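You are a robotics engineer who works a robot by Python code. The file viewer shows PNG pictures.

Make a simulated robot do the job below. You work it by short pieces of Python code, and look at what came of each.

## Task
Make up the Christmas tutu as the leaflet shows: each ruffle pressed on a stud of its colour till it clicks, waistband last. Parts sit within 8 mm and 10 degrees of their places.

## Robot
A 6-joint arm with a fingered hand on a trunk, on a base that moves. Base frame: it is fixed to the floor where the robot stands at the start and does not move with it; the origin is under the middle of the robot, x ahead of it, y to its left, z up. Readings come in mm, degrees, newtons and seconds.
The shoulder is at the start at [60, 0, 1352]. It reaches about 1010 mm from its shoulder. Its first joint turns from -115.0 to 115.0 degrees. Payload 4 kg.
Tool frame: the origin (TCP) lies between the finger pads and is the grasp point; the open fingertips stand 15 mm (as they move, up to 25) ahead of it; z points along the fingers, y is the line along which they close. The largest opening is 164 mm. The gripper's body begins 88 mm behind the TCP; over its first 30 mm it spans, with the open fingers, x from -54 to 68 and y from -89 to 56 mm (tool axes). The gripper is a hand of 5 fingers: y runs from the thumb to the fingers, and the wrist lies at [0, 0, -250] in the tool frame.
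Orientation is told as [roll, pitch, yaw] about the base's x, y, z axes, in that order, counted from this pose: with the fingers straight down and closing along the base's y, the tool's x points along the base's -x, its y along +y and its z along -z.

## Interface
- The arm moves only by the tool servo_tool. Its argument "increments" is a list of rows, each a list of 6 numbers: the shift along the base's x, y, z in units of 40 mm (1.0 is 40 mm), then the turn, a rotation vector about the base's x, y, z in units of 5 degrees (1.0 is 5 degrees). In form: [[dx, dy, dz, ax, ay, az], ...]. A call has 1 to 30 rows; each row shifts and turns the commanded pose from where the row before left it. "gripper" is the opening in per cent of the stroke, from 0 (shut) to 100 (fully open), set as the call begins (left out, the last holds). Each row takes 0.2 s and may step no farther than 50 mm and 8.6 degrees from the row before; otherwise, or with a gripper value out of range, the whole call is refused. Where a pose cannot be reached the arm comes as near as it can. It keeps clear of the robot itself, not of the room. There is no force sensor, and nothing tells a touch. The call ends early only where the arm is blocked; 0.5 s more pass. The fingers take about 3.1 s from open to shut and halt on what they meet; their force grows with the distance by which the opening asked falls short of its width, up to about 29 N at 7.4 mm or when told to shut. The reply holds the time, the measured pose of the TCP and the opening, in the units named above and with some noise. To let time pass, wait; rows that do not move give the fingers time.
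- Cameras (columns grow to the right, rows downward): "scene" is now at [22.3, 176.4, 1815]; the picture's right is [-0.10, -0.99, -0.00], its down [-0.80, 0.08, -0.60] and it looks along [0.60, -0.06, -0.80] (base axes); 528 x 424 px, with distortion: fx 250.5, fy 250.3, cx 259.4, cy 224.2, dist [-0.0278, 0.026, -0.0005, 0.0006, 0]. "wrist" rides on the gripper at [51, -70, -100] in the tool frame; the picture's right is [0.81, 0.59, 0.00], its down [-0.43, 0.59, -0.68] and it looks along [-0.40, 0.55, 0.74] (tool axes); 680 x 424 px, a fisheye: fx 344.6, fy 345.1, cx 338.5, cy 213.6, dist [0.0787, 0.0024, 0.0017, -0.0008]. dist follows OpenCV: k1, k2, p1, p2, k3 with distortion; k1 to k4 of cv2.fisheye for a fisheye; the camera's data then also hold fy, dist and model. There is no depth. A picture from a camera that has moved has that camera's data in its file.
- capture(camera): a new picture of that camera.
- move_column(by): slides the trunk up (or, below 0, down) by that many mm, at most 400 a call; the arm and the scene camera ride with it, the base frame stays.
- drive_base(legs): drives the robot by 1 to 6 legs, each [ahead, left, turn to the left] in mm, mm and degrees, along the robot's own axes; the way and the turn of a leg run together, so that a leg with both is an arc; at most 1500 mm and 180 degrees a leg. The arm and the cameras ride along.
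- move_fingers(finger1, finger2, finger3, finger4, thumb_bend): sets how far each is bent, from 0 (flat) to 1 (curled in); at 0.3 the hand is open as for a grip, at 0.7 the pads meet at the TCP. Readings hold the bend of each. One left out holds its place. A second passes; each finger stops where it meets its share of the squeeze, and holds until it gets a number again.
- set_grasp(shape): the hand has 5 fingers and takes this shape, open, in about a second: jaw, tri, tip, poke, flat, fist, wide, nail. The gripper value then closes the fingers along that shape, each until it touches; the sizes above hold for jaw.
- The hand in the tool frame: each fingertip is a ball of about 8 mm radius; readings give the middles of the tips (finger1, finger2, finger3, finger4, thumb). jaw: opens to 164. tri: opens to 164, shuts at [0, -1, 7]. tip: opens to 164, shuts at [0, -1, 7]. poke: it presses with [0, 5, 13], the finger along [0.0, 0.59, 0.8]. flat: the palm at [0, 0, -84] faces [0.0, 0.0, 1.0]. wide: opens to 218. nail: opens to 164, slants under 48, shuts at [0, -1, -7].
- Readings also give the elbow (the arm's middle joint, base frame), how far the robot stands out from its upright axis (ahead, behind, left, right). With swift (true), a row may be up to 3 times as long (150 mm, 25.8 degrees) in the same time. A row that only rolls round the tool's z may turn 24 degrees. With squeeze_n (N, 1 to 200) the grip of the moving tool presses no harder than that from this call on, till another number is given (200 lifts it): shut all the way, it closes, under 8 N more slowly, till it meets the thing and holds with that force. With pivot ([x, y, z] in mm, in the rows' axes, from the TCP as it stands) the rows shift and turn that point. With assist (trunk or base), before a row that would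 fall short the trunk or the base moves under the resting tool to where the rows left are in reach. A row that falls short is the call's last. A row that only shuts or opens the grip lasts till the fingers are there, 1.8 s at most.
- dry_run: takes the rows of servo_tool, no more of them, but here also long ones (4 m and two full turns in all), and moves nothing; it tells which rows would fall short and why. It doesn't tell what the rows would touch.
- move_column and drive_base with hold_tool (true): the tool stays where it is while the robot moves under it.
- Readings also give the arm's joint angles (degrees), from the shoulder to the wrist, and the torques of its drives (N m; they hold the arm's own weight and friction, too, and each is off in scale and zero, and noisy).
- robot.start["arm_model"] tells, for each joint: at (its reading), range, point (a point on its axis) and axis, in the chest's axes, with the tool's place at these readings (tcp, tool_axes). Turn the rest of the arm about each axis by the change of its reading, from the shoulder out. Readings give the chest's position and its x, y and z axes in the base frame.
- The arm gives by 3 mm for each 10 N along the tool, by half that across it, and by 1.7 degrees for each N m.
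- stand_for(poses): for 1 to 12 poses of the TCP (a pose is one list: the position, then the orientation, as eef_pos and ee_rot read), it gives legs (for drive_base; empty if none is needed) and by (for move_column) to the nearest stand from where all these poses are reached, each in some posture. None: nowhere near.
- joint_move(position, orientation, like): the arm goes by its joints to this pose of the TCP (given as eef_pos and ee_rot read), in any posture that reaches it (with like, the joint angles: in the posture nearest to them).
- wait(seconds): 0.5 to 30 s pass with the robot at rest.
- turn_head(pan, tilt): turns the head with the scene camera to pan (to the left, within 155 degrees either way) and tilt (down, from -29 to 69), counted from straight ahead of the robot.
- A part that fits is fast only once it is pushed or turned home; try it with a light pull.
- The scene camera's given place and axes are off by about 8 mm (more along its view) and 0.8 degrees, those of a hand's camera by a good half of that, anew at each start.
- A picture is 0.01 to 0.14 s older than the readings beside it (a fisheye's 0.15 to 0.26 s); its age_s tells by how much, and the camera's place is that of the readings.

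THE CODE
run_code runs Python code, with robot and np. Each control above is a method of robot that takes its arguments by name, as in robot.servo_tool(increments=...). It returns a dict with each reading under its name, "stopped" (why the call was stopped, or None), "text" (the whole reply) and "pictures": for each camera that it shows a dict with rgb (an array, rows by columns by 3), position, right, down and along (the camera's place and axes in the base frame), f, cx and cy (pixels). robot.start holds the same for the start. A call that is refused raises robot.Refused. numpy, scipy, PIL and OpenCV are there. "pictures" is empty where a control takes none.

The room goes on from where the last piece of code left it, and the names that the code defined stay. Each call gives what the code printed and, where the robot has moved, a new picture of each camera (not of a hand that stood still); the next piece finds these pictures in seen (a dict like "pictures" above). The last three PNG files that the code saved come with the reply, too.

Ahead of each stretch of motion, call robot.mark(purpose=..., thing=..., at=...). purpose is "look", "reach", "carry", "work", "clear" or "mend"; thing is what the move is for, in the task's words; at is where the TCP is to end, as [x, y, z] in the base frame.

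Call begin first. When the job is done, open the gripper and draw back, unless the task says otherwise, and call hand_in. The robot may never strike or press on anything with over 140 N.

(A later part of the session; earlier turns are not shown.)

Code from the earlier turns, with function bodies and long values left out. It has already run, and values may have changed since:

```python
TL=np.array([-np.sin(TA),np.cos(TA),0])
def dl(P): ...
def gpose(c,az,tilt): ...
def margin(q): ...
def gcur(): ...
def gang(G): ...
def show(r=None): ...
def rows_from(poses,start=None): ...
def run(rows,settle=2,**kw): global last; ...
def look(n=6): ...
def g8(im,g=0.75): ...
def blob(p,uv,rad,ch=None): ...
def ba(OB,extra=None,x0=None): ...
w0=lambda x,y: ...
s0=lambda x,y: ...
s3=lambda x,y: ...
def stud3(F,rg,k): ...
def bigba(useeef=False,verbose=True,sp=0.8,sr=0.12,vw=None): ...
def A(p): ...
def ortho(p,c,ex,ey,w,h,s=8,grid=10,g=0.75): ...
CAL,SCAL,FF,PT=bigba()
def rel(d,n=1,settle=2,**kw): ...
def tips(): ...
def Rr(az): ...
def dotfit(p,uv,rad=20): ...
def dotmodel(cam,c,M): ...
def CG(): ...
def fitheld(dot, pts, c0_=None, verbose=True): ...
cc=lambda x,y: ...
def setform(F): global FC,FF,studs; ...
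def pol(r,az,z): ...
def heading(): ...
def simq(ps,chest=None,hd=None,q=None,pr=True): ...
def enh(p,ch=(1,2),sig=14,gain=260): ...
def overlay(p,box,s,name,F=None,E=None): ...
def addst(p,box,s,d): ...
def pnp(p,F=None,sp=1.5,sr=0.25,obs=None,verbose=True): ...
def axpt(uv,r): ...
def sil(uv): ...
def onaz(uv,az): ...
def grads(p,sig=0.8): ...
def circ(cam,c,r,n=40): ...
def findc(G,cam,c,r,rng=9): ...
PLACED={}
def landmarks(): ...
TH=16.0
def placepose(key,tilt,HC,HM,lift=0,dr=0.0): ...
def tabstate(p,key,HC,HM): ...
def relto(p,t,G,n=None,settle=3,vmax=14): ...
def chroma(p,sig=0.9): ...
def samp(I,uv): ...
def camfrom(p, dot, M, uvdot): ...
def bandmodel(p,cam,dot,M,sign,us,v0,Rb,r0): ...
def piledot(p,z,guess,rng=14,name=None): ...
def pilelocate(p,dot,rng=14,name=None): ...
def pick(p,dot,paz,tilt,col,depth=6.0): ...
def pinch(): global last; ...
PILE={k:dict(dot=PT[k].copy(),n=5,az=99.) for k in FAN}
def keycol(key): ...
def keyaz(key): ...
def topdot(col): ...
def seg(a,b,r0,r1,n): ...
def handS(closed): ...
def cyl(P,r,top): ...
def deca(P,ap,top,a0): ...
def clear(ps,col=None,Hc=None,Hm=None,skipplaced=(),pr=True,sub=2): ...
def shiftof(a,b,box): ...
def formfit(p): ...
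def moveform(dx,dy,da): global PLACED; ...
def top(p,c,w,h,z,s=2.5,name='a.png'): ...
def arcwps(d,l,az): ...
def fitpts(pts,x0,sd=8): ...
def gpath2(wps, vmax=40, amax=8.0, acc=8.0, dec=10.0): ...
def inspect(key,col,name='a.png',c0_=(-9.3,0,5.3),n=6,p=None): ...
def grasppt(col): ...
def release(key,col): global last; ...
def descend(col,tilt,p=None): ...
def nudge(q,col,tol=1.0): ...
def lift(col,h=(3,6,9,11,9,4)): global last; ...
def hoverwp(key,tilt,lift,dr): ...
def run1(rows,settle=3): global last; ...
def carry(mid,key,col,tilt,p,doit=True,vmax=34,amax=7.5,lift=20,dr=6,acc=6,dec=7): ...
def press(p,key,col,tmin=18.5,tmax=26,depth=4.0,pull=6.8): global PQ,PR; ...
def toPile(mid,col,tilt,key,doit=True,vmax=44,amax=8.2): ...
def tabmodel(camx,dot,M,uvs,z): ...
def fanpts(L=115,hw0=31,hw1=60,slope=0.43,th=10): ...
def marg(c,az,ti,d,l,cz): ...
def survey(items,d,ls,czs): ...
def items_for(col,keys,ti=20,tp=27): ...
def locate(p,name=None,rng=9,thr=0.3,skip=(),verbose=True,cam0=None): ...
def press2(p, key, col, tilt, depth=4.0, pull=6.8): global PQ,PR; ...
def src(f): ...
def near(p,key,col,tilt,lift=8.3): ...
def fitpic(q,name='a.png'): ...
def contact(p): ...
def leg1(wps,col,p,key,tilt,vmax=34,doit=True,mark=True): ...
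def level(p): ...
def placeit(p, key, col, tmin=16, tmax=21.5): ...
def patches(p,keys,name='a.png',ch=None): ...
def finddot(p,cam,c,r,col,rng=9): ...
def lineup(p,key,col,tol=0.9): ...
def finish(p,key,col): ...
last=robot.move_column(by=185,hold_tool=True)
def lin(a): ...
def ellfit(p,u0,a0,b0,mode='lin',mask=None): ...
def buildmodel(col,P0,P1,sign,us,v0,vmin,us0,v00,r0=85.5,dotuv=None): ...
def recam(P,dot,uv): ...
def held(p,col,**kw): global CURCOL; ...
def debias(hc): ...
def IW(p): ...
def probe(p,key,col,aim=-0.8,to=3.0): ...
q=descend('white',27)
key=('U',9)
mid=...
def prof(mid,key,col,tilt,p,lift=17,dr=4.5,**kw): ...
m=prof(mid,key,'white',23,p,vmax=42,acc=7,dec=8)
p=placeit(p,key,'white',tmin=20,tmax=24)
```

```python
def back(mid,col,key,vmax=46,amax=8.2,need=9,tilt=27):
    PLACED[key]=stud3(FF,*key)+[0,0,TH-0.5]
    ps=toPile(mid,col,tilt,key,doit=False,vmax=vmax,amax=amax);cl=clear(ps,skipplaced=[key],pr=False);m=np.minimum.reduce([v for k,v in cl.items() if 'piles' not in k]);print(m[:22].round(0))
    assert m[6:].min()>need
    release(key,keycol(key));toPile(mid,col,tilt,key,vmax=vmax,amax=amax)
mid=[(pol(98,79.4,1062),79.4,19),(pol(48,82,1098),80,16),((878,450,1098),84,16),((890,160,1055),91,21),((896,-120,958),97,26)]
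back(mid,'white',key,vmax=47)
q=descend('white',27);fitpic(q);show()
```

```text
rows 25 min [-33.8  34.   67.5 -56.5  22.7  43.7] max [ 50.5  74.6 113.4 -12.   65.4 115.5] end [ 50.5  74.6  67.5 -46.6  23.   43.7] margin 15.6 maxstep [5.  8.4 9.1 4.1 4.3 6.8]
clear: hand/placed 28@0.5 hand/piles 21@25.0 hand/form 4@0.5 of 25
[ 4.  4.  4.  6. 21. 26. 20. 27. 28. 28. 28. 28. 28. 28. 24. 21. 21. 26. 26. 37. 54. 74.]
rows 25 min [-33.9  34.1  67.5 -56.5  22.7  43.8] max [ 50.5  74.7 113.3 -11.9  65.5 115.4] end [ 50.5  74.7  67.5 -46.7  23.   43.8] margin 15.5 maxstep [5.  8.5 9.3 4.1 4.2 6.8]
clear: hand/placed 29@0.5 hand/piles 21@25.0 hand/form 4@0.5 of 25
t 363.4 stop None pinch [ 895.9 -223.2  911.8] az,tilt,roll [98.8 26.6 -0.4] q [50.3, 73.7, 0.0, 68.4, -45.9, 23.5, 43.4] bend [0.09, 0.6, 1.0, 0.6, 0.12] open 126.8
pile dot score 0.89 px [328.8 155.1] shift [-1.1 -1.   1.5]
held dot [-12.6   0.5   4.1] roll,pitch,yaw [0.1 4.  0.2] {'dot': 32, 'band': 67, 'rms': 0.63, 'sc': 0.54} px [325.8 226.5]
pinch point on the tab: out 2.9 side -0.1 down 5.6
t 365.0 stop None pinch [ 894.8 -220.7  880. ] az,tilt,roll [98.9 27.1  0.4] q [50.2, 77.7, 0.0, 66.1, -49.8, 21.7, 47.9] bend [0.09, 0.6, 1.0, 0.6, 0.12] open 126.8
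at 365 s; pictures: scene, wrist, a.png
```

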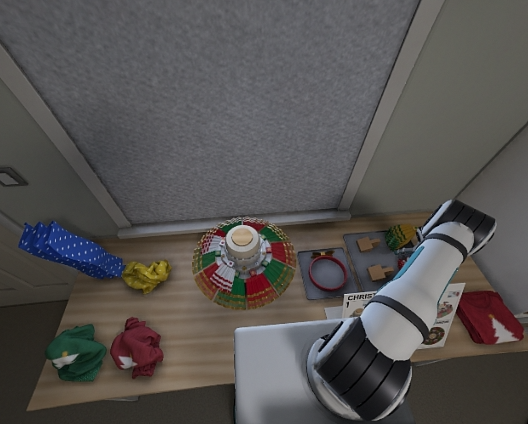

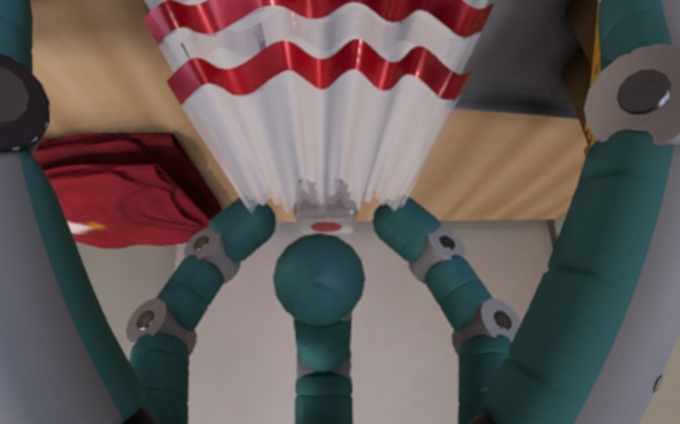

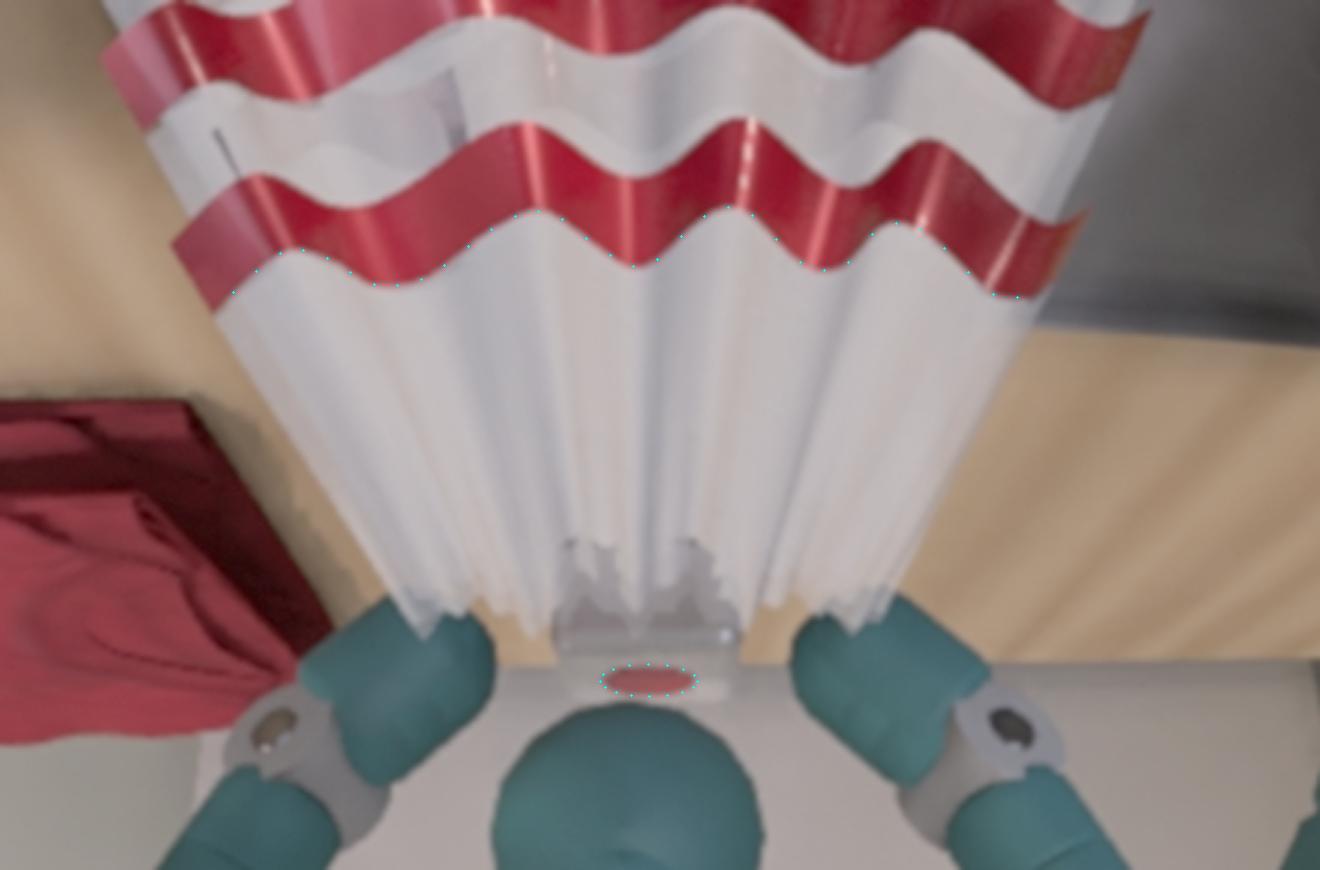

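```python
nudge(q,'white')
p=lift('white');contact(p);fitpic(p);show()
key=('U',7)
mid=[((900,-120,1000),92,25),((935,130,1050),55,19),((968,380,1066),15,13),(pol(112,340,1060),3,13.5),(pol(99,4,1032),7,18.5)]
carry(mid,key,'white',21,p,doit=False,lift=16,dr=4,vmax=38,acc=7,dec=7)
m=prof(mid,key,'white',21,p,lift=16,dr=4,vmax=38,acc=7,dec=7)
```

```text
pinch [[-4.9, 16.8, 11.5], [-5.0, -18.4, 11.2]] [0.09, 0.63, 1.0, 0.62, 0.12]
held dot [-10.7  -0.4   7.1] roll,pitch,yaw [ 1.2  1.3 -0.4] {'dot': 32, 'band': 67, 'rms': 0.65, 'sc': 0.71} px [323.6 217.9]
fingertip middles on the tab: out 3.8 side 0.6 down 6.2; level at tilt 23.3
t 368.6 stop None pinch [ 896.5 -220.9  921.1] az,tilt,roll [98.8 27.   0.3] q [50.1, 71.9, 0.0, 70.6, -47.6, 22.5, 45.5] bend [0.09, 0.63, 1.0, 0.63, 0.12] open 126.8
rows 29 min [-15.5  49.9  54.8 -48.3  23.2  45.6] max [ 49.7  72.   92.4   6.   73.8 158.5] end [-15.5  71.7  54.8   6.   73.8 157.5] margin 7.2 maxstep [3.4 5.  6.4 3.9 4.2 6.8]
clear: hand/placed 33@29.0 hand/piles 32@0.5 hand/form 10@29.0 hand/blind 12@26.0 ruffle/placed 27@29.0 ruffle/piles 34@0.5 ruffle/form 6@29.0 of 29
least clearance by row [99. 86. 75. 66. 55. 44. 37. 32. 27. 23. 20. 15. 12. 10.  7.  6.]
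at 369 s; pictures: scene, wrist, a.png
```

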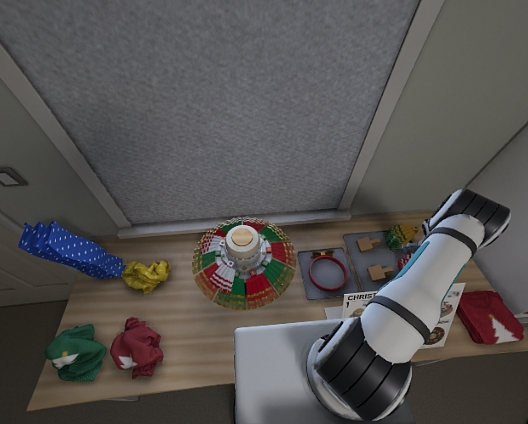

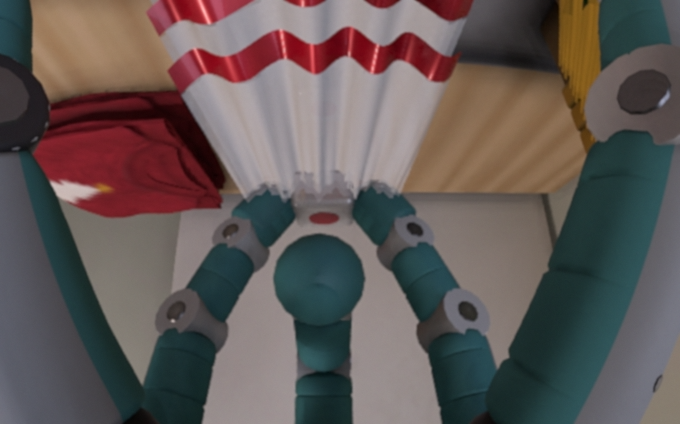

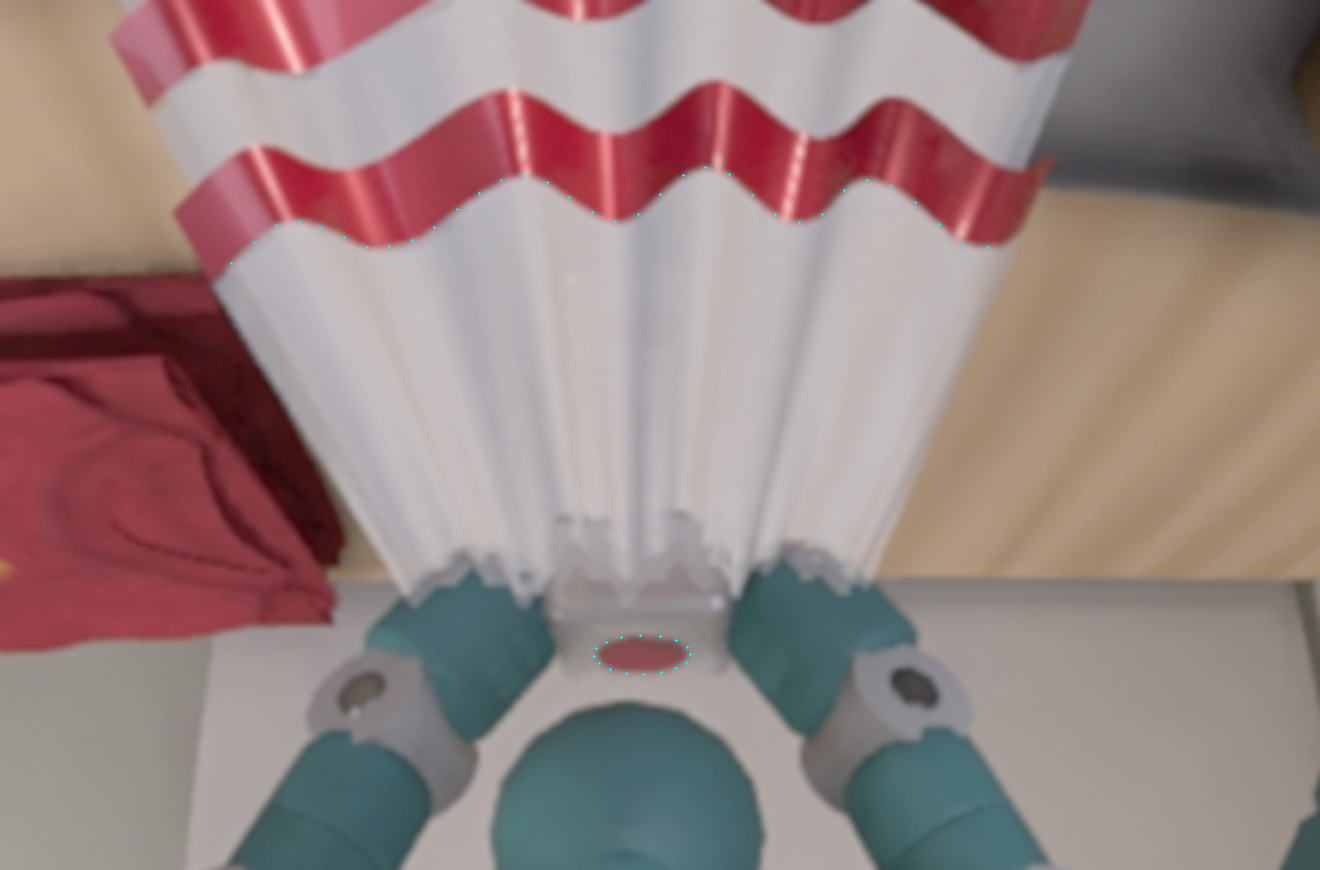

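```python
p=carry(mid,key,'white',21,p,lift=16,dr=4,vmax=38,acc=7,dec=7);print(last['stands out'])
p=placeit(p,key,'white',tmin=20,tmax=21.5);show();print(last['stands out'])
```

```text
rows 29 min [-15.5  49.9  54.8 -48.3  23.2  45.6] max [ 49.7  72.   92.4   6.   73.8 158.5] end [-15.5  71.7  54.8   6.   73.8 157.5] margin 7.2 maxstep [3.4 5.  6.4 3.9 4.2 6.8]
clear: hand/placed 33@29.0 hand/piles 32@0.5 hand/form 10@29.0 hand/blind 12@26.0 ruffle/placed 27@29.0 ruffle/piles 34@0.5 ruffle/form 6@29.0 of 29
t 376.1 stop None pinch [ 948.5  584.5 1004.4] az,tilt,roll [ 7.8 21.2  0.1] q [-15.4, 70.6, 0.0, 56.2, 6.0, 73.7, 157.2] bend [0.09, 0.63, 1.0, 0.63, 0.12] open 126.8
loc [-0.07, -0.51, 1.05, 0.0, -0.01, 0.12] L6:0.87[0.0, -0.3] L9:0.90[0.1, 0.4] U6:0.79[0.1, 0.1] U9:0.86[-0.3, -0.2]
held dot [-10.6  -0.3   7. ] roll,pitch,yaw [ 1.2 -0.8 -0.5] {'dot': 32, 'band': 67, 'rms': 0.72, 'sc': 0.75} px [323.8 217.7]
tab underside: out 3.5 side -1.0 up 16.4 | middle out 3.6 side -0.8 | roll,pitch,yaw [ 1.1 -0.1 -0.8]
[792.0, 350.0, 308.0, 321.0]
fingertip middles on the tab: out 3.8 side 0.5 down 6.1; level at tilt 21.2
loc [0.57, -1.26, 0.34, 0.01, -0.06, 0.12] L6:0.87[0.1, -0.0] L9:0.90[0.3, 0.3] U6:0.74[0.0, -0.2] U8:0.77[-0.3, 0.2] U9:0.85[-0.1, -0.3]
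held dot [-10.5  -0.3   7. ] roll,pitch,yaw [ 1.2 -0.8 -0.5] {'dot': 32, 'band': 67, 'rms': 0.72, 'sc': 0.74} px [323.9 217.7]
tab underside: out -0.9 side 0.8 up 7.9 | middle out -0.8 side 0.9 | roll,pitch,yaw [ 0.2 -0.3  0.1]
t 377.2 stop None pinch [944.3 582.1 995.4] az,tilt,roll [ 6.8 21.3  0.9] q [-15.6, 71.1, 0.0, 56.8, 5.6, 72.9, 158.4] bend [0.09, 0.63, 1.0, 0.63, 0.12] open 126.8
[788.0, 350.0, 308.0, 321.0]
at 377 s; pictures: scene, wrist, a.png
```

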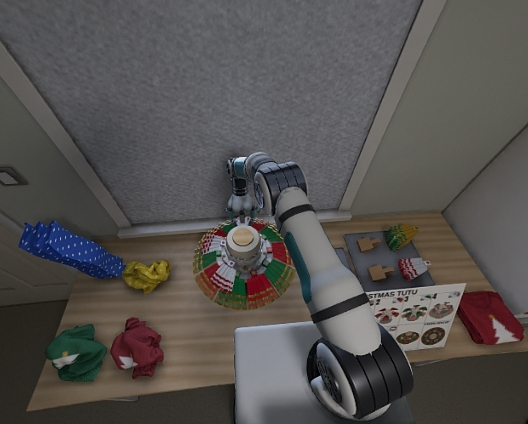

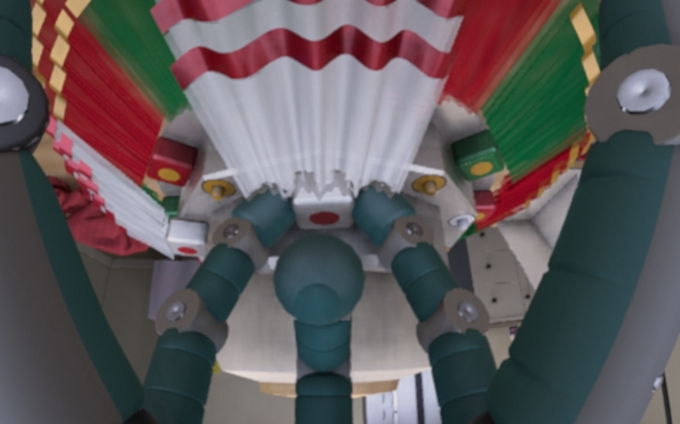

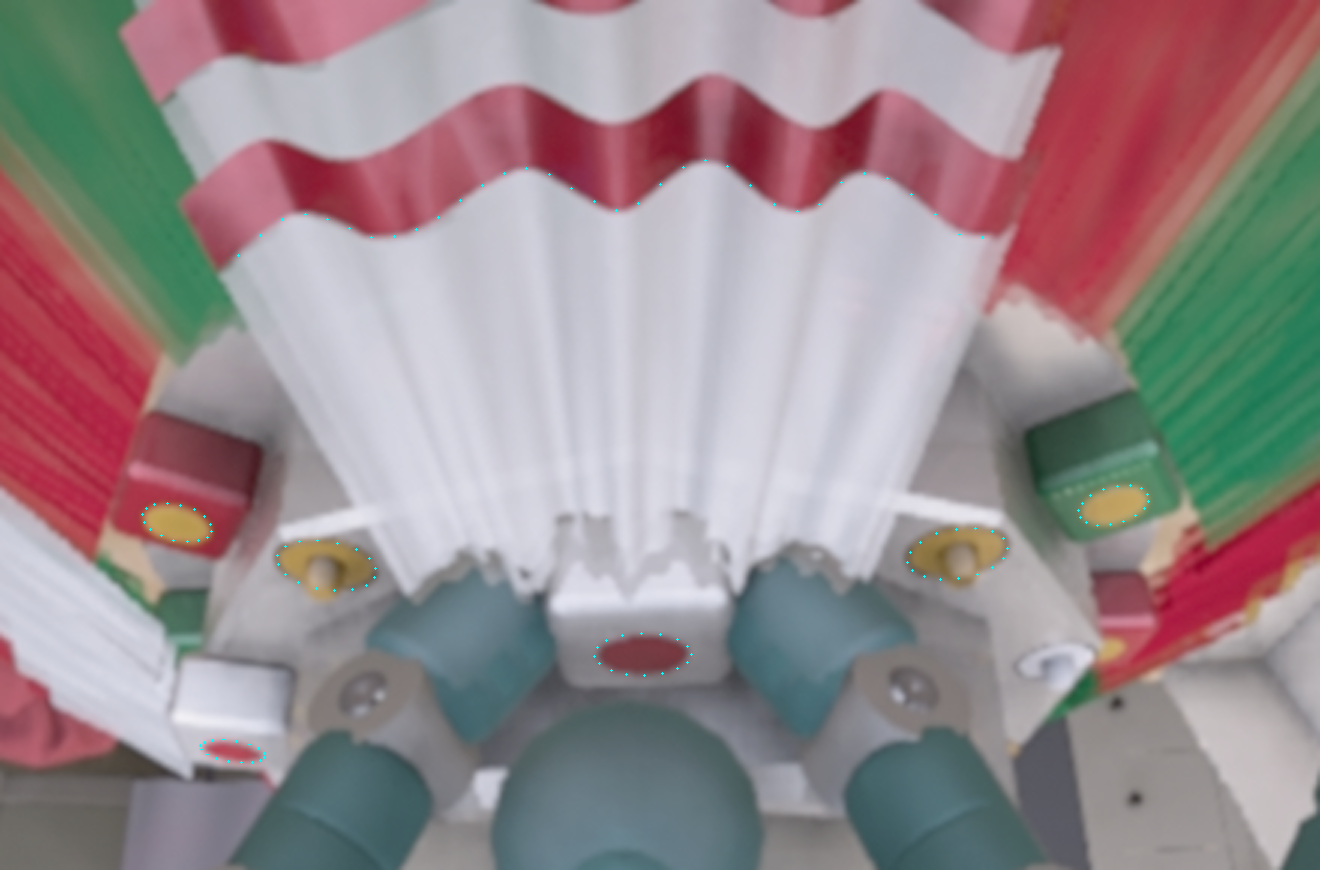

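```python
ok=finish(p,key,'white')
```

```text
loc [1.06, -1.22, -0.11, 0.01, -0.09, 0.13] L6:0.87[0.2, 0.0] L9:0.90[0.3, 0.3] U6:0.76[-0.1, -0.3] U8:0.77[-0.5, 0.2] U9:0.85[-0.0, -0.2]
held dot [-10.6  -0.3   7. ] roll,pitch,yaw [ 1.3 -0.8 -0.4] {'dot': 32, 'band': 67, 'rms': 0.72, 'sc': 0.74} px [323.8 217.7]
tab underside: out -0.4 side -0.6 up 7.7 | middle out -0.4 side -0.5 | roll,pitch,yaw [ 0.3 -0.4  0.1]
loc [0.7, 0.3, 0.45, 0.01, -0.01, 0.1] L6:0.87[0.1, 0.1] L9:0.89[0.8, 0.5] U6:0.76[0.1, -0.8] U8:0.69[-0.3, 0.2] U9:0.81[-0.3, -0.2]
held dot [-11.3  -0.6   6. ] roll,pitch,yaw [ 0.6 -0.6 -0.3] {'dot': 32, 'band': 67, 'rms': 0.72, 'sc': 0.73} px [323.2 220.8]
tab underside: out -1.2 side 0.2 up -0.8 | middle out -1.2 side 0.1 | roll,pitch,yaw [-0.3 -0.   0.2]
pressed: hand sank 9.7 of 11.7 dtorque [ 0.6  3.5  0.   1.2 -0.3 -0.4  0.1]
loc [0.34, -0.29, 0.7, 0.01, -0.02, 0.2] L6:0.87[0.3, 0.0] L9:0.90[0.1, 0.3] U6:0.77[-0.3, -0.5] U8:0.71[0.2, 0.4] U9:0.83[-0.4, -0.2]
held dot [-9.8 -0.7  8.1] roll,pitch,yaw [ 0.6 -0.4 -0.3] {'dot': 32, 'band': 67, 'rms': 0.74, 'sc': 0.72} px [322.9 214.4]
tab underside: out -0.8 side -0.1 up -0.6 | middle out -0.8 side -0.1 | roll,pitch,yaw [-0.4  0.1  0.2]
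pulled 6.8: hand rose 2.7, tab rose 0.2 dtorque [-0.2 -3.2 -0.2 -1.   0.   0.3  0. ]
CLICKED
t 380.9 stop None pinch [943.5 582.  988.6] az,tilt,roll [ 6.8 21.2  1. ] q [-15.6, 71.8, 0.0, 56.5, 5.6, 72.4, 158.4] bend [0.09, 0.63, 1.0, 0.62, 0.12] open 126.8
at 381 s; pictures: scene, wrist, a.png, b.png
```

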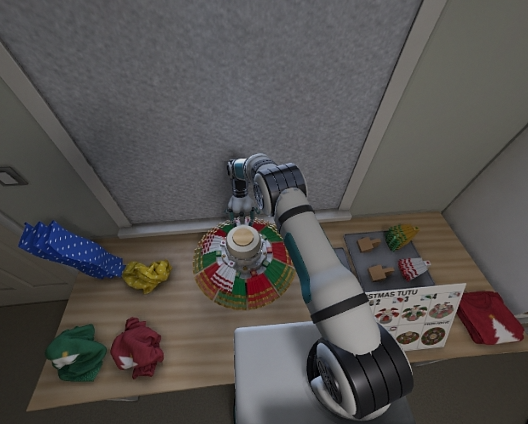

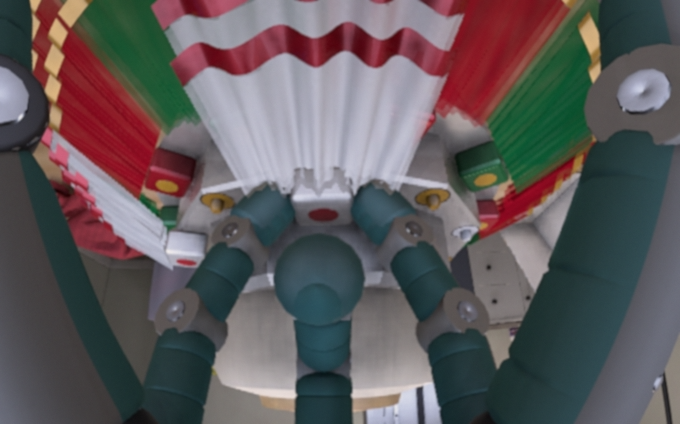

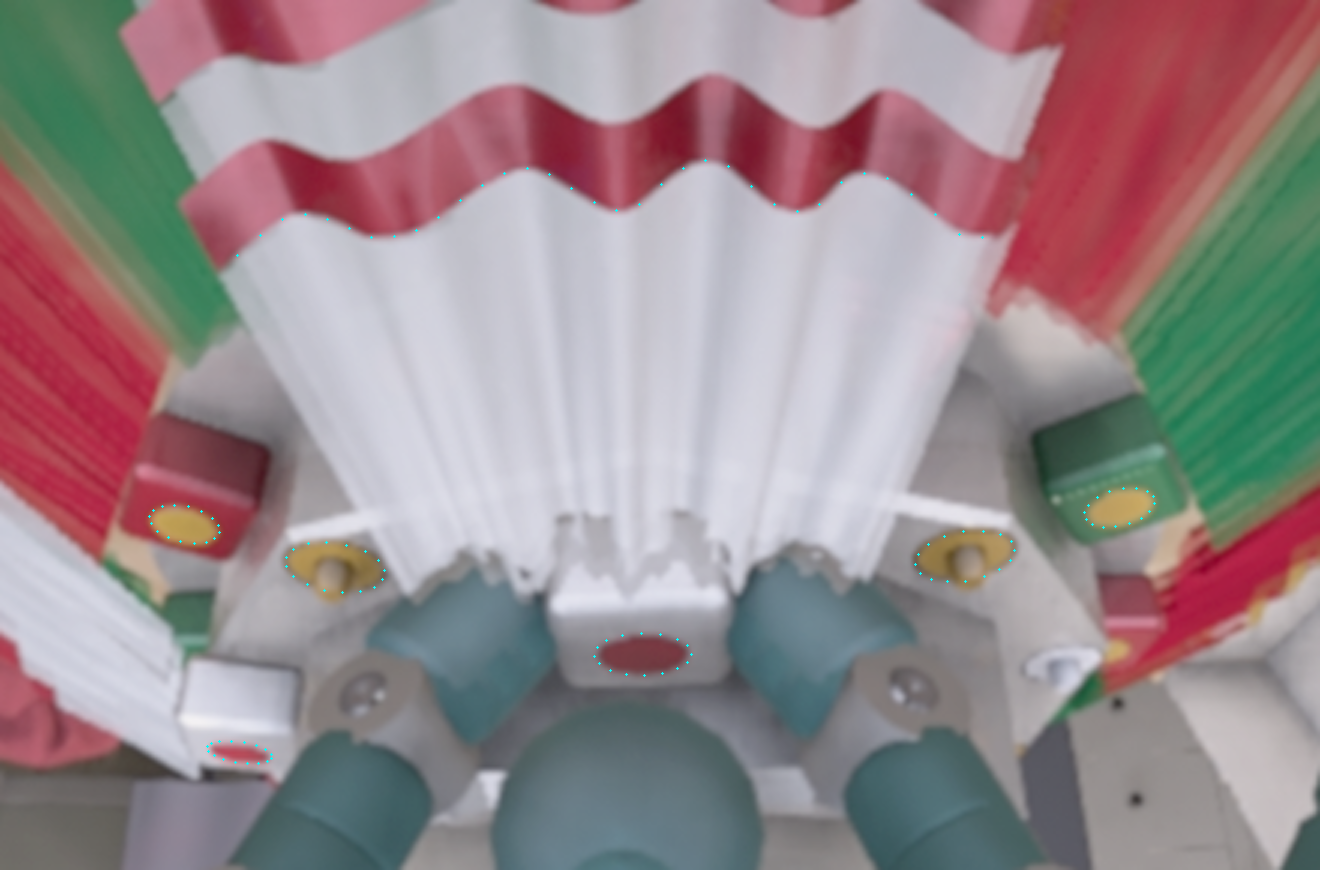

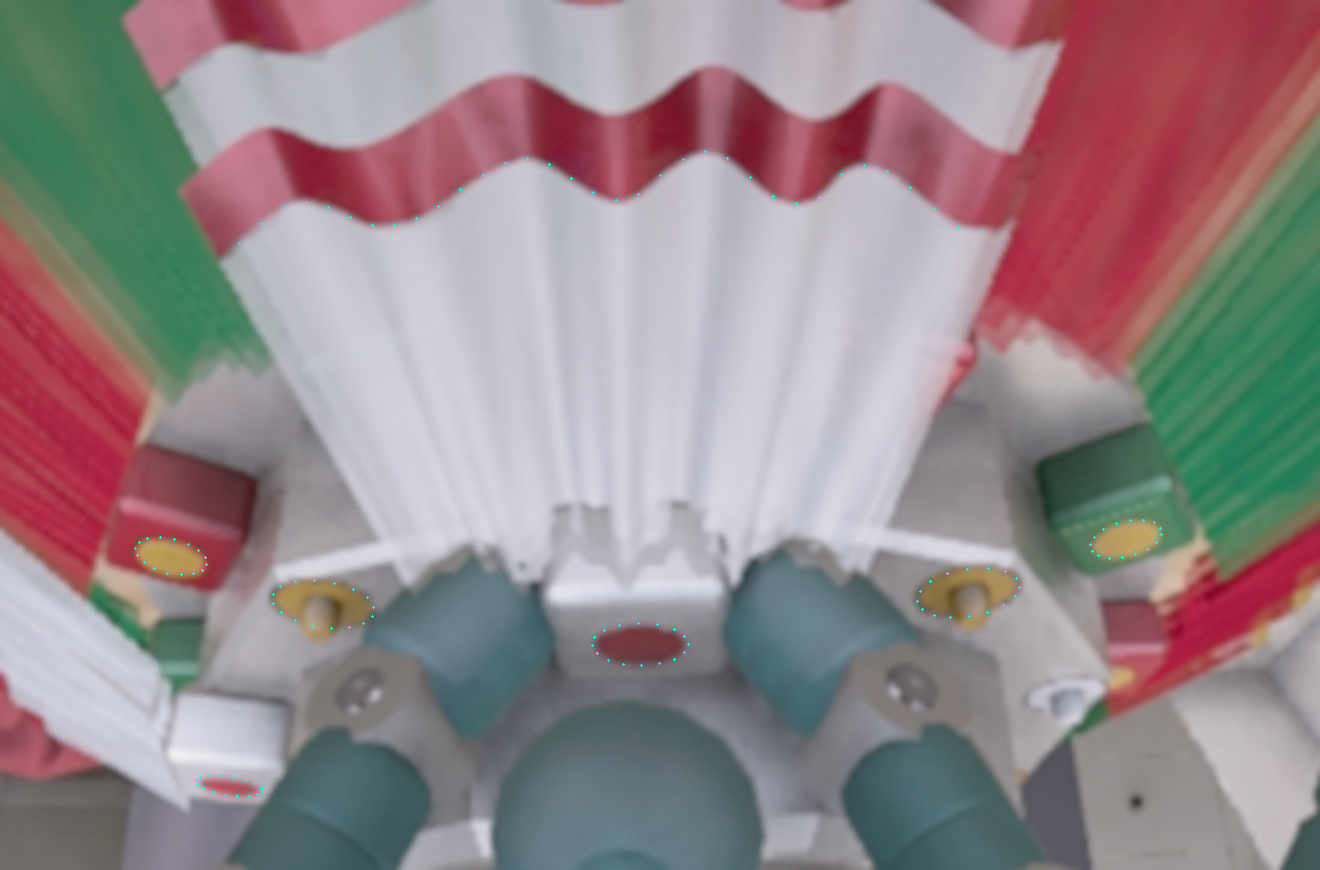

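```python
def qrow(w,d,l,cz):
    m,q_=marg(*w,d,l,cz);return None if q_ is None else q_
names={('U',5):'w295',('U',3):'w223',('U',0):'g115',('U',2):'g187',('U',4):'g259',('U',6):'g331',('U',8):'g43'}
gp=PILE['gold']['dot']-[0,0,5]
for l in (150,180,210,256):
    for cz in (1150,1200,1250,1300,1374):
        s=f'l{l} z{cz}: '
        ms=[marg(gp+[0,0,h],99,27,392,l,cz)[0] for h in (-63,50)];s+='gpile %.0f/%.0f | '%tuple(ms)
        for k,nm in names.items():
            r=[marg(*hoverwp(k,21.5,a,b),392,l,cz) for a,b in((0,0),(18,5),(45,10))]
            if any(x[1] is None for x in r): s+=nm+' far | ';continue
            s+='%s %.0f (q5 %.0f q6 %.0f q7 %.0f) | '%(nm,min(x[0] for x in r),r[0][1][3],min(x[1][4] for x in r),r[0][1][5])
        print(s)
```

```text
l150 z1150: gpile 39/31 | w295 19 (q5 26 q6 57 q7 -146) | w223 15 (q5 6 q6 21 q7 -47) | g115 3 (q5 -19 q6 73 q7 92) | g187 22 (q5 -30 q6 32 q7 34) | g259 26 (q5 31 q6 36 q7 -116) | g331 -2 (q5 17 q6 77 q7 -169) | g43 far | 
l150 z1200: gpile 42/35 | w295 22 (q5 28 q6 52 q7 -150) | w223 13 (q5 10 q6 13 q7 -51) | g115 8 (q5 -20 q6 68 q7 94) | g187 21 (q5 -37 q6 26 q7 42) | g259 25 (q5 37 q6 31 q7 -123) | g331 1 (q5 18 q6 73 q7 -171) | g43 far | 
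l150 z1250: gpile 44/39 | w295 19 (q5 30 q6 48 q7 -153) | w223 12 (q5 23 q6 6 q7 -65) | g115 12 (q5 -20 q6 64 q7 96) | g187 20 (q5 -48 q6 21 q7 54) | g259 24 (q5 45 q6 26 q7 -132) | g331 -0 (q5 18 q6 68 q7 -172) | g43 -25 (q5 -1 q6 95 q7 141) | 
l150 z1300: gpile 45/41 | w295 16 (q5 32 q6 43 q7 -156) | w223 -1 (q5 131 q6 2 q7 -173) | g115 17 (q5 -21 q6 60 q7 98) | g187 20 (q5 -63 q6 17 q7 70) | g259 24 (q5 55 q6 22 q7 -143) | g331 -2 (q5 19 q6 65 q7 -174) | g43 far | 
l150 z1374: gpile 40/44 | w295 11 (q5 36 q6 39 q7 -161) | w223 -4 (q5 168 q6 7 q7 150) | g115 22 (q5 -22 q6 56 q7 100) | g187 22 (q5 -90 q6 15 q7 98) | g259 8 (q5 74 q6 18 q7 -164) | g331 -3 (q5 20 q6 61 q7 -175) | g43 far | 
l180 z1150: gpile 38/30 | w295 18 (q5 25 q6 58 q7 -149) | w223 13 (q5 11 q6 21 q7 -55) | g115 6 (q5 -20 q6 70 q7 92) | g187 18 (q5 -30 q6 30 q7 31) | g259 25 (q5 31 q6 37 q7 -120) | g331 -1 (q5 17 q6 77 q7 -172) | g43 -27 (q5 -2 q6 98 q7 139) | 
l180 z1200: gpile 40/34 | w295 20 (q5 27 q6 53 q7 -152) | w223 11 (q5 17 q6 13 q7 -62) | g115 11 (q5 -21 q6 65 q7 94) | g187 17 (q5 -38 q6 24 q7 41) | g259 23 (q5 37 q6 32 q7 -127) | g331 -1 (q5 17 q6 72 q7 -173) | g43 -20 (q5 -2 q6 94 q7 139) | 
l180 z1250: gpile 42/37 | w295 16 (q5 29 q6 48 q7 -156) | w223 10 (q5 41 q6 6 q7 -86) | g115 15 (q5 -21 q6 61 q7 96) | g187 16 (q5 -51 q6 19 q7 55) | g259 23 (q5 45 q6 27 q7 -136) | g331 -3 (q5 18 q6 68 q7 -175) | g43 -15 (q5 -2 q6 90 q7 139) | 
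l180 z1300: gpile 43/40 | w295 13 (q5 32 q6 44 q7 -159) | w223 -2 (q5 129 q6 4 q7 -174) | g115 20 (q5 -22 q6 57 q7 97) | g187 16 (q5 -71 q6 15 q7 75) | g259 23 (q5 55 q6 23 q7 -147) | g331 -4 (q5 18 q6 64 q7 -176) | g43 -12 (q5 -2 q6 87 q7 140) | 
l180 z1374: gpile 28/42 | w295 8 (q5 35 q6 39 q7 -164) | w223 1 (q5 163 q6 9 q7 151) | g115 25 (q5 -24 q6 52 q7 100) | g187 18 (q5 -103 q6 15 q7 108) | g259 5 (q5 74 q6 19 q7 -167) | g331 -6 (q5 19 q6 60 q7 -178) | g43 -9 (q5 -2 q6 85 q7 140) | 
l210 z1150: gpile 36/28 | w295 17 (q5 25 q6 59 q7 -152) | w223 11 (q5 15 q6 21 q7 -63) | g115 8 (q5 -21 q6 67 q7 91) | g187 15 (q5 -29 q6 28 q7 28) | g259 24 (q5 32 q6 39 q7 -124) | g331 -2 (q5 16 q6 77 q7 -174) | g43 -21 (q5 -2 q6 95 q7 137) | 
l210 z1200: gpile 38/32 | w295 17 (q5 27 q6 53 q7 -155) | w223 9 (q5 24 q6 13 q7 -73) | g115 13 (q5 -22 q6 63 q7 93) | g187 14 (q5 -39 q6 22 q7 38) | g259 22 (q5 37 q6 33 q7 -131) | g331 -4 (q5 17 q6 72 q7 -176) | g43 -16 (q5 -2 q6 90 q7 138) | 
l210 z1250: gpile 39/35 | w295 14 (q5 29 q6 49 q7 -158) | w223 8 (q5 55 q6 7 q7 -104) | g115 18 (q5 -23 q6 58 q7 95) | g187 13 (q5 -55 q6 16 q7 56) | g259 22 (q5 45 q6 28 q7 -140) | g331 -5 (q5 17 q6 68 q7 -177) | g43 -11 (q5 -2 q6 86 q7 138) | 
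l210 z1300: gpile 35/37 | w295 11 (q5 31 q6 45 q7 -161) | w223 -3 (q5 125 q6 6 q7 -175) | g115 23 (q5 -24 q6 54 q7 97) | g187 13 (q5 -79 q6 14 q7 81) | g259 21 (q5 55 q6 24 q7 -151) | g331 -6 (q5 18 q6 64 q7 -178) | g43 -7 (q5 -2 q6 83 q7 138) | 
l210 z1374: gpile -99/39 | w295 6 (q5 34 q6 39 q7 -166) | w223 6 (q5 158 q6 10 q7 152) | g115 28 (q5 -25 q6 49 q7 100) | g187 15 (q5 -115 q6 14 q7 117) | g259 2 (q5 72 q6 20 q7 -170) | g331 -8 (q5 18 q6 60 q7 -180) | g43 -3 (q5 -3 q6 80 q7 138) | 
l256 z1150: gpile 30/23 | w295 16 (q5 24 q6 60 q7 -156) | w223 8 (q5 21 q6 22 q7 -76) | g115 12 (q5 -22 q6 64 q7 89) | g187 10 (q5 -28 q6 26 q7 21) | g259 23 (q5 32 q6 41 q7 -130) | g331 -6 (q5 15 q6 77 q7 -178) | g43 -16 (q5 -4 q6 91 q7 134) | 
l256 z1200: gpile 32/27 | w295 13 (q5 26 q6 55 q7 -159) | w223 7 (q5 33 q6 14 q7 -89) | g115 17 (q5 -23 q6 59 q7 92) | g187 9 (q5 -39 q6 19 q7 34) | g259 22 (q5 37 q6 35 q7 -136) | g331 -7 (q5 15 q6 72 q7 -179) | g43 -11 (q5 -4 q6 86 q7 135) | 
l256 z1250: gpile 21/30 | w295 10 (q5 27 q6 50 q7 -162) | w223 6 (q5 65 q6 9 q7 -122) | g115 22 (q5 -24 q6 54 q7 94) | g187 8 (q5 -62 q6 13 q7 57) | g259 21 (q5 44 q6 30 q7 -145) | g331 -8 (q5 16 q6 68 q7 179) | g43 -6 (q5 -4 q6 82 q7 135) | 
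l256 z1300: gpile -99/32 | w295 7 (q5 29 q6 46 q7 -165) | w223 -3 (q5 118 q6 8 q7 -175) | g115 27 (q5 -26 q6 50 q7 96) | g187 8 (q5 -96 q6 12 q7 92) | g259 17 (q5 53 q6 26 q7 -155) | g331 -7 (q5 16 q6 64 q7 178) | g43 -2 (q5 -4 q6 79 q7 135) | 
l256 z1374: gpile -99/17 | w295 2 (q5 33 q6 41 q7 -170) | w223 8 (q5 150 q6 12 q7 152) | g115 33 (q5 -28 q6 45 q7 100) | g187 10 (q5 -132 q6 13 q7 129) | g259 -0 (q5 69 q6 22 q7 -172) | g331 -5 (q5 17 q6 60 q7 177) | g43 2 (q5 -4 q6 75 q7 135) |
at 381 s; pictures: none, as the robot has not moved
```

```python
for l in (70,100,125):
    for cz in (1170,1200,1230):
        s=f'l{l} z{cz}: '
        s+='wpile %.0f gpile %.0f | '%(marg(grasppt('white'),99,27,392,l,cz)[0],min(marg(gp+[0,0,h],99,27,392,l,cz)[0] for h in (-63,50)))
        for k,nm in names.items():
            if nm=='g43': continue
            r=[marg(*hoverwp(k,ti,a,b),392,l,cz) for ti,a,b in((21.5,0,0),(21.5,17,4.5),(18,45,10))]
            if any(x[1] is None for x in r): s+=nm+' far | ';continue
            s+='%s %.0f (q6 %.0f-%.0f q7 %.0f) | '%(nm,min(x[0] for x in r),min(x[1][4] for x in r),max(x[1][4] for x in r),r[0][1][5])
        print(s)
```

```text
l70 z1170: wpile 38 gpile 35 | w295 23 (q6 54-58 q7 -140) | w223 22 (q6 20-31 q7 -29) | g115 -1 (q6 80-82 q7 94) | g187 33 (q6 35-42 q7 41) | g259 30 (q6 32-40 q7 -107) | g331 2 (q6 77-79 q7 -163) | 
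l70 z1200: wpile 39 gpile 37 | w295 26 (q6 51-55 q7 -142) | w223 21 (q6 15-26 q7 -28) | g115 1 (q6 78-80 q7 95) | g187 32 (q6 32-38 q7 44) | g259 30 (q6 29-36 q7 -111) | g331 5 (q6 74-76 q7 -164) | 
l70 z1230: wpile 41 gpile 39 | w295 28 (q6 49-52 q7 -144) | w223 21 (q6 11-22 q7 -26) | g115 4 (q6 75-77 q7 96) | g187 32 (q6 29-35 q7 49) | g259 29 (q6 26-32 q7 -115) | g331 7 (q6 72-74 q7 -165) | 
l100 z1170: wpile 42 gpile 35 | w295 22 (q6 54-59 q7 -143) | w223 19 (q6 19-30 q7 -35) | g115 2 (q6 76-79 q7 94) | g187 28 (q6 33-40 q7 40) | g259 28 (q6 33-40 q7 -111) | g331 2 (q6 76-79 q7 -166) | 
l100 z1200: wpile 43 gpile 37 | w295 26 (q6 51-55 q7 -145) | w223 18 (q6 14-25 q7 -35) | g115 5 (q6 74-76 q7 95) | g187 28 (q6 29-36 q7 44) | g259 27 (q6 29-36 q7 -115) | g331 5 (q6 74-76 q7 -167) | 
l100 z1230: wpile 44 gpile 39 | w295 25 (q6 49-52 q7 -147) | w223 18 (q6 10-21 q7 -35) | g115 8 (q6 71-73 q7 96) | g187 27 (q6 26-33 q7 49) | g259 27 (q6 26-33 q7 -120) | g331 5 (q6 71-73 q7 -167) | 
l125 z1170: wpile 45 gpile 34 | w295 22 (q6 55-59 q7 -145) | w223 16 (q6 18-29 q7 -42) | g115 5 (q6 74-76 q7 94) | g187 25 (q6 31-39 q7 38) | g259 27 (q6 33-40 q7 -115) | g331 3 (q6 76-78 q7 -168) | 
l125 z1200: wpile 46 gpile 36 | w295 25 (q6 52-56 q7 -147) | w223 16 (q6 13-25 q7 -43) | g115 8 (q6 71-73 q7 95) | g187 24 (q6 28-35 q7 43) | g259 26 (q6 30-37 q7 -119) | g331 3 (q6 73-75 q7 -169) | 
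l125 z1230: wpile 48 gpile 38 | w295 23 (q6 49-52 q7 -149) | w223 15 (q6 9-20 q7 -45) | g115 11 (q6 68-70 q7 96) | g187 24 (q6 24-31 q7 49) | g259 26 (q6 27-33 q7 -124) | g331 2 (q6 70-72 q7 -170) |
at 381 s; pictures: none, as the robot has not moved
```

```python
PLACED[key]=stud3(FF,*key)+[0,0,TH-0.5]
ch=np.array(last['chest position']);print(dl(ch),last['robot x, y, heading'])
DL,DZ=-150.0,-162.0
c,G=gcur();az,ti,_=gang(G)
tgt=grasppt('white')+[0,0,30]-TL*DL-[0,0,DZ]
wps=[(c+[0,0,26],az,ti-0.5),(pol(98,358,1052),6,15),(pol(116,335,1068),8,13),((955,330,1075),30,14),((905,100,1078),72,21),(tgt,99,27)]
ps=gpath2(wps,vmax=44,amax=8.2,acc=13,dec=12);Q=simq(ps);cl=clear(ps,skipplaced=[key]);print(tgt,np.minimum(cl['hand/form'],cl['hand/blind'])[:20].round(0))
assert min(margin(x) for x in Q)>1 and np.minimum(cl['hand/form'],cl['hand/blind'])[5:].min()>9
release(key,'white')
robot.mark(purpose='reach',thing='white ruffle',at=[float(v) for v in gpose(grasppt('white'),99,27)[0]])
run1(rows_from(gpath2(wps,vmax=44,amax=8.2,acc=13,dec=12)),1);show()
last=robot.drive_base(legs=[[0,DL,0]]);print(last['stopped'],last['robot x, y, heading'],dl(last['chest position']));show()
c,G=gcur();print('off',c-(grasppt('white')+[0,0,30-DZ]))
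```

```text
[[ 393.8  260.1 1373.6]] [349.1, 309.5, 8.2]
rows 20 min [-15.2  41.2  57.8 -56.   24.5  63.3] max [ 40.   70.6 104.3   6.2  72.1 158. ] end [ 40.   43.5 103.8 -56.   24.5  63.3] margin 8.9 maxstep [4.4 6.7 7.  6.1 5.1 8. ]
clear: hand/placed 29@0.5 hand/form 3@0.5 hand/blind 20@3.0 of 20
[ 873.7  -73.9 1058.5] [ 3.  3.  3.  6. 20. 20. 20. 20. 23. 27. 30. 35. 39. 44. 50. 55. 61. 64. 69. 75.]
t 387.9 stop None pinch [ 874.1  -73.  1058.2] az,tilt,roll [98.9 26.6  0.2] q [39.6, 43.0, 0.0, 104.4, -55.4, 24.3, 63.3] bend [0.09, 0.6, 1.0, 0.6, 0.12] open 126.8
None [370.3, 160.7, 7.9] [[ 392.6  106.8 1373.5]]
t 389.7 stop None pinch [ 895.9 -220.6 1056.7] az,tilt,roll [98.9 26.6  0.2] q [39.7, 43.0, 0.0, 104.4, -55.4, 24.3, 63.3] bend [0.09, 0.6, 1.0, 0.6, 0.12] open 126.8
off [ 1.   1.8 -1.8]
at 390 s; pictures: scene, wrist
```

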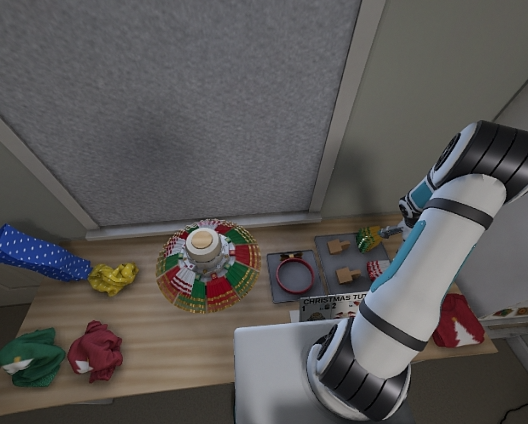

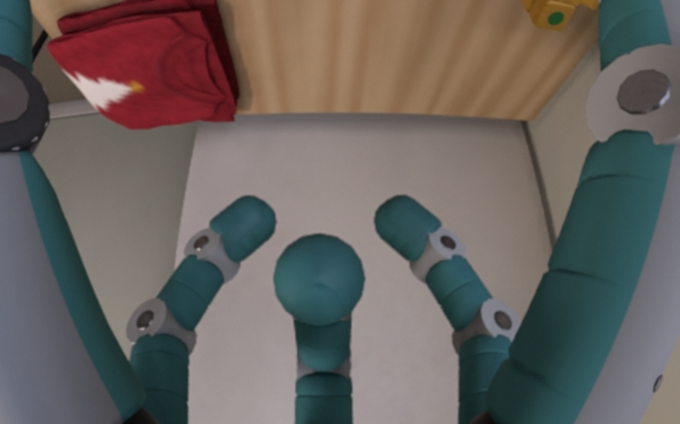

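```python
last=robot.move_column(by=DZ+1);print(last['stopped'],dl(last['chest position']));show()
last=robot.wait(seconds=0.5)
q=descend('white',27);fitpic(q);show()
```

```text
None [[ 392.6  106.8 1212.9]]
t 392.3 stop None pinch [ 895.1 -219.8  896.2] az,tilt,roll [98.9 26.6  0.2] q [39.7, 43.0, 0.0, 104.5, -55.6, 24.3, 63.5] bend [0.09, 0.6, 1.0, 0.6, 0.12] open 126.8
pile dot score 0.87 px [324.7 156.1] shift [-0.5 -1.2  1.9]
held dot [-12.8  -0.1   5. ] roll,pitch,yaw [-0.3  4.2  0.8] {'dot': 32, 'band': 67, 'rms': 0.61, 'sc': 0.52} px [324.3 225.3]
pinch point on the tab: out 3.5 side 0.4 down 4.9
t 394.0 stop None pinch [ 895.5 -220.1  864.2] az,tilt,roll [99.  27.1  0. ] q [39.5, 47.2, 0.0, 103.2, -62.2, 23.0, 70.6] bend [0.09, 0.6, 1.0, 0.6, 0.12] open 126.8
at 394 s; pictures: scene, wrist, a.png
```

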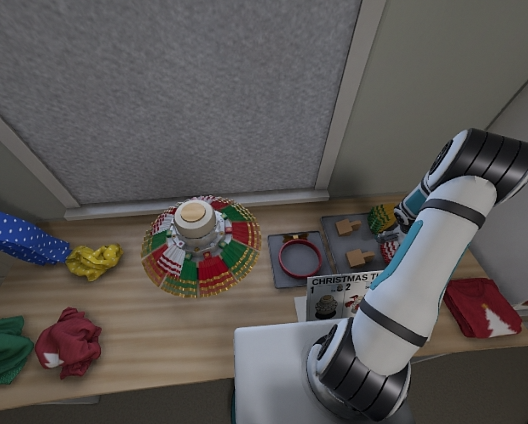

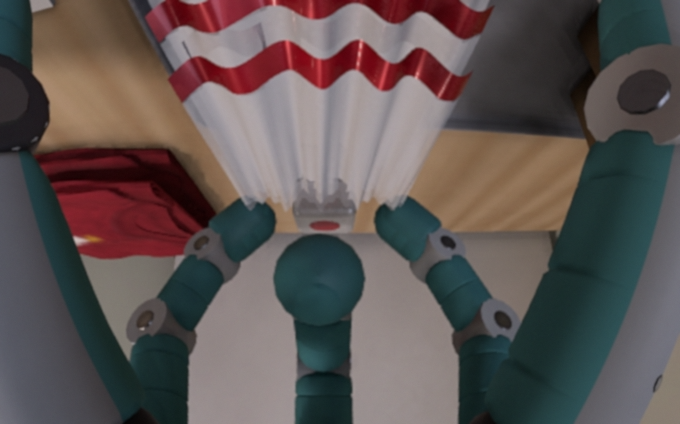

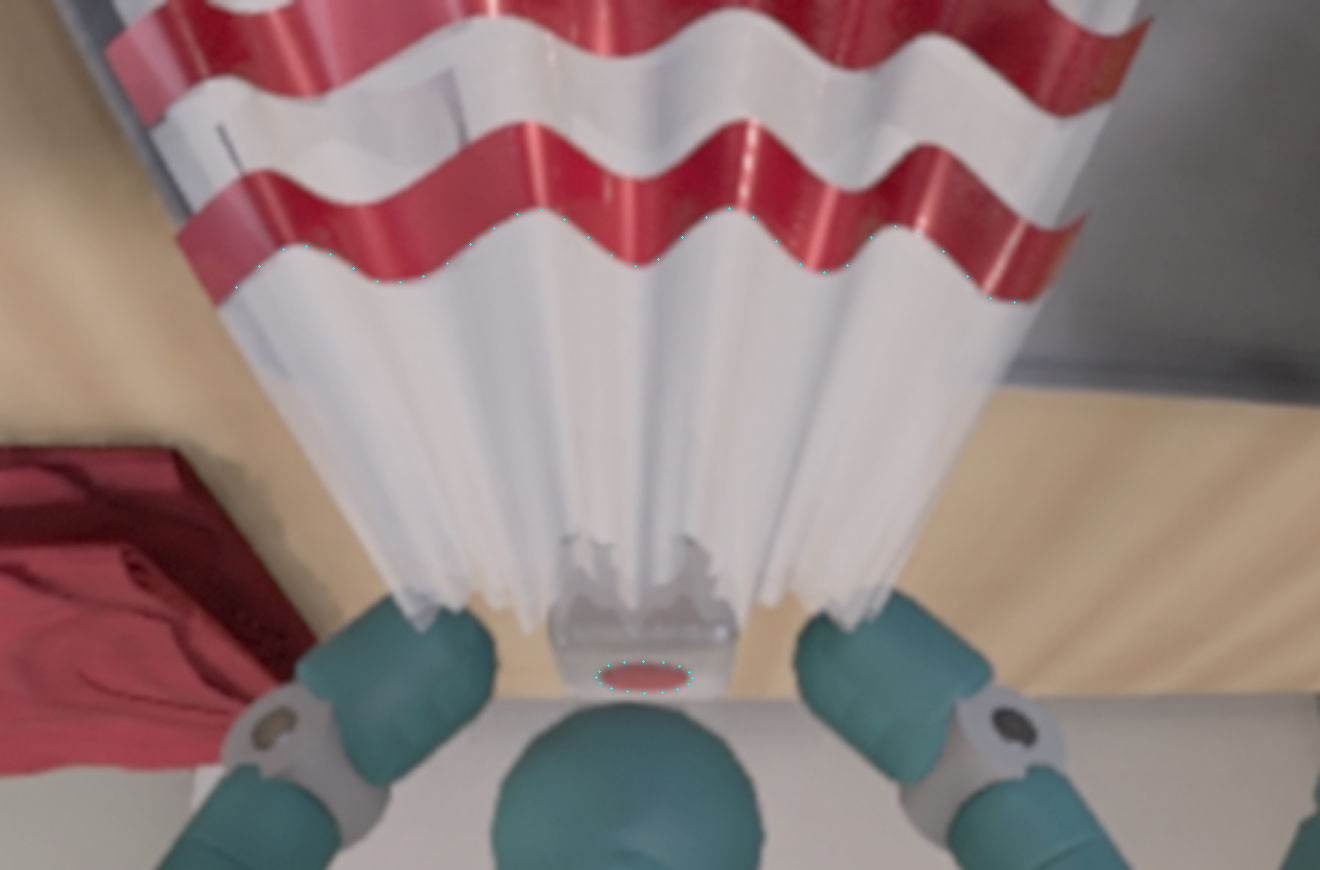

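```python
nudge(q,'white')
p=lift('white');contact(p);fitpic(p);show()
key=('U',5)
mid=[((902,-150,975),116,24),((925,30,1015),170,19),((935,220,1035),228,19),(pol(150,292,1035),281,20.5),(pol(106,295,1020),293,21.3)]
carry(mid,key,'white',21.5,p,doit=False,lift=17,dr=4.5,vmax=38,amax=8.3,acc=9,dec=9)
```

```text
pinch [[-5.2, 16.9, 11.2], [-5.1, -17.8, 11.6]] [0.09, 0.63, 1.0, 0.63, 0.12]
held dot [-10.5  -0.4   8.4] roll,pitch,yaw [-2.4  1.4  0.4] {'dot': 32, 'band': 67, 'rms': 0.62, 'sc': 0.71} px [323.7 215.3]
fingertip middles on the tab: out 4.1 side 0.2 down 5.0; level at tilt 23.4
t 397.6 stop None pinch [ 895.8 -220.3  906.7] az,tilt,roll [99.  27.2  0.1] q [39.6, 41.7, 0.0, 104.9, -55.0, 25.0, 62.6] bend [0.09, 0.63, 1.0, 0.63, 0.12] open 126.8
rows 29 min [ -15.8   14.5   97.5  -54.6   19.2 -145.5] max [ 39.2  41.3 124.6  27.8  52.8  61.7] end [ -15.8   34.6   97.5   27.8   52.  -145.5] margin 22.4 maxstep [ 3.3  4.6  3.7  7.9  2.9 13.7]
clear: hand/placed 34@29.0 hand/piles 32@0.5 hand/form 11@29.0 ruffle/placed 27@29.0 ruffle/piles 33@0.5 ruffle/form 6@29.0 of 29
at 398 s; pictures: scene, wrist, a.png
```

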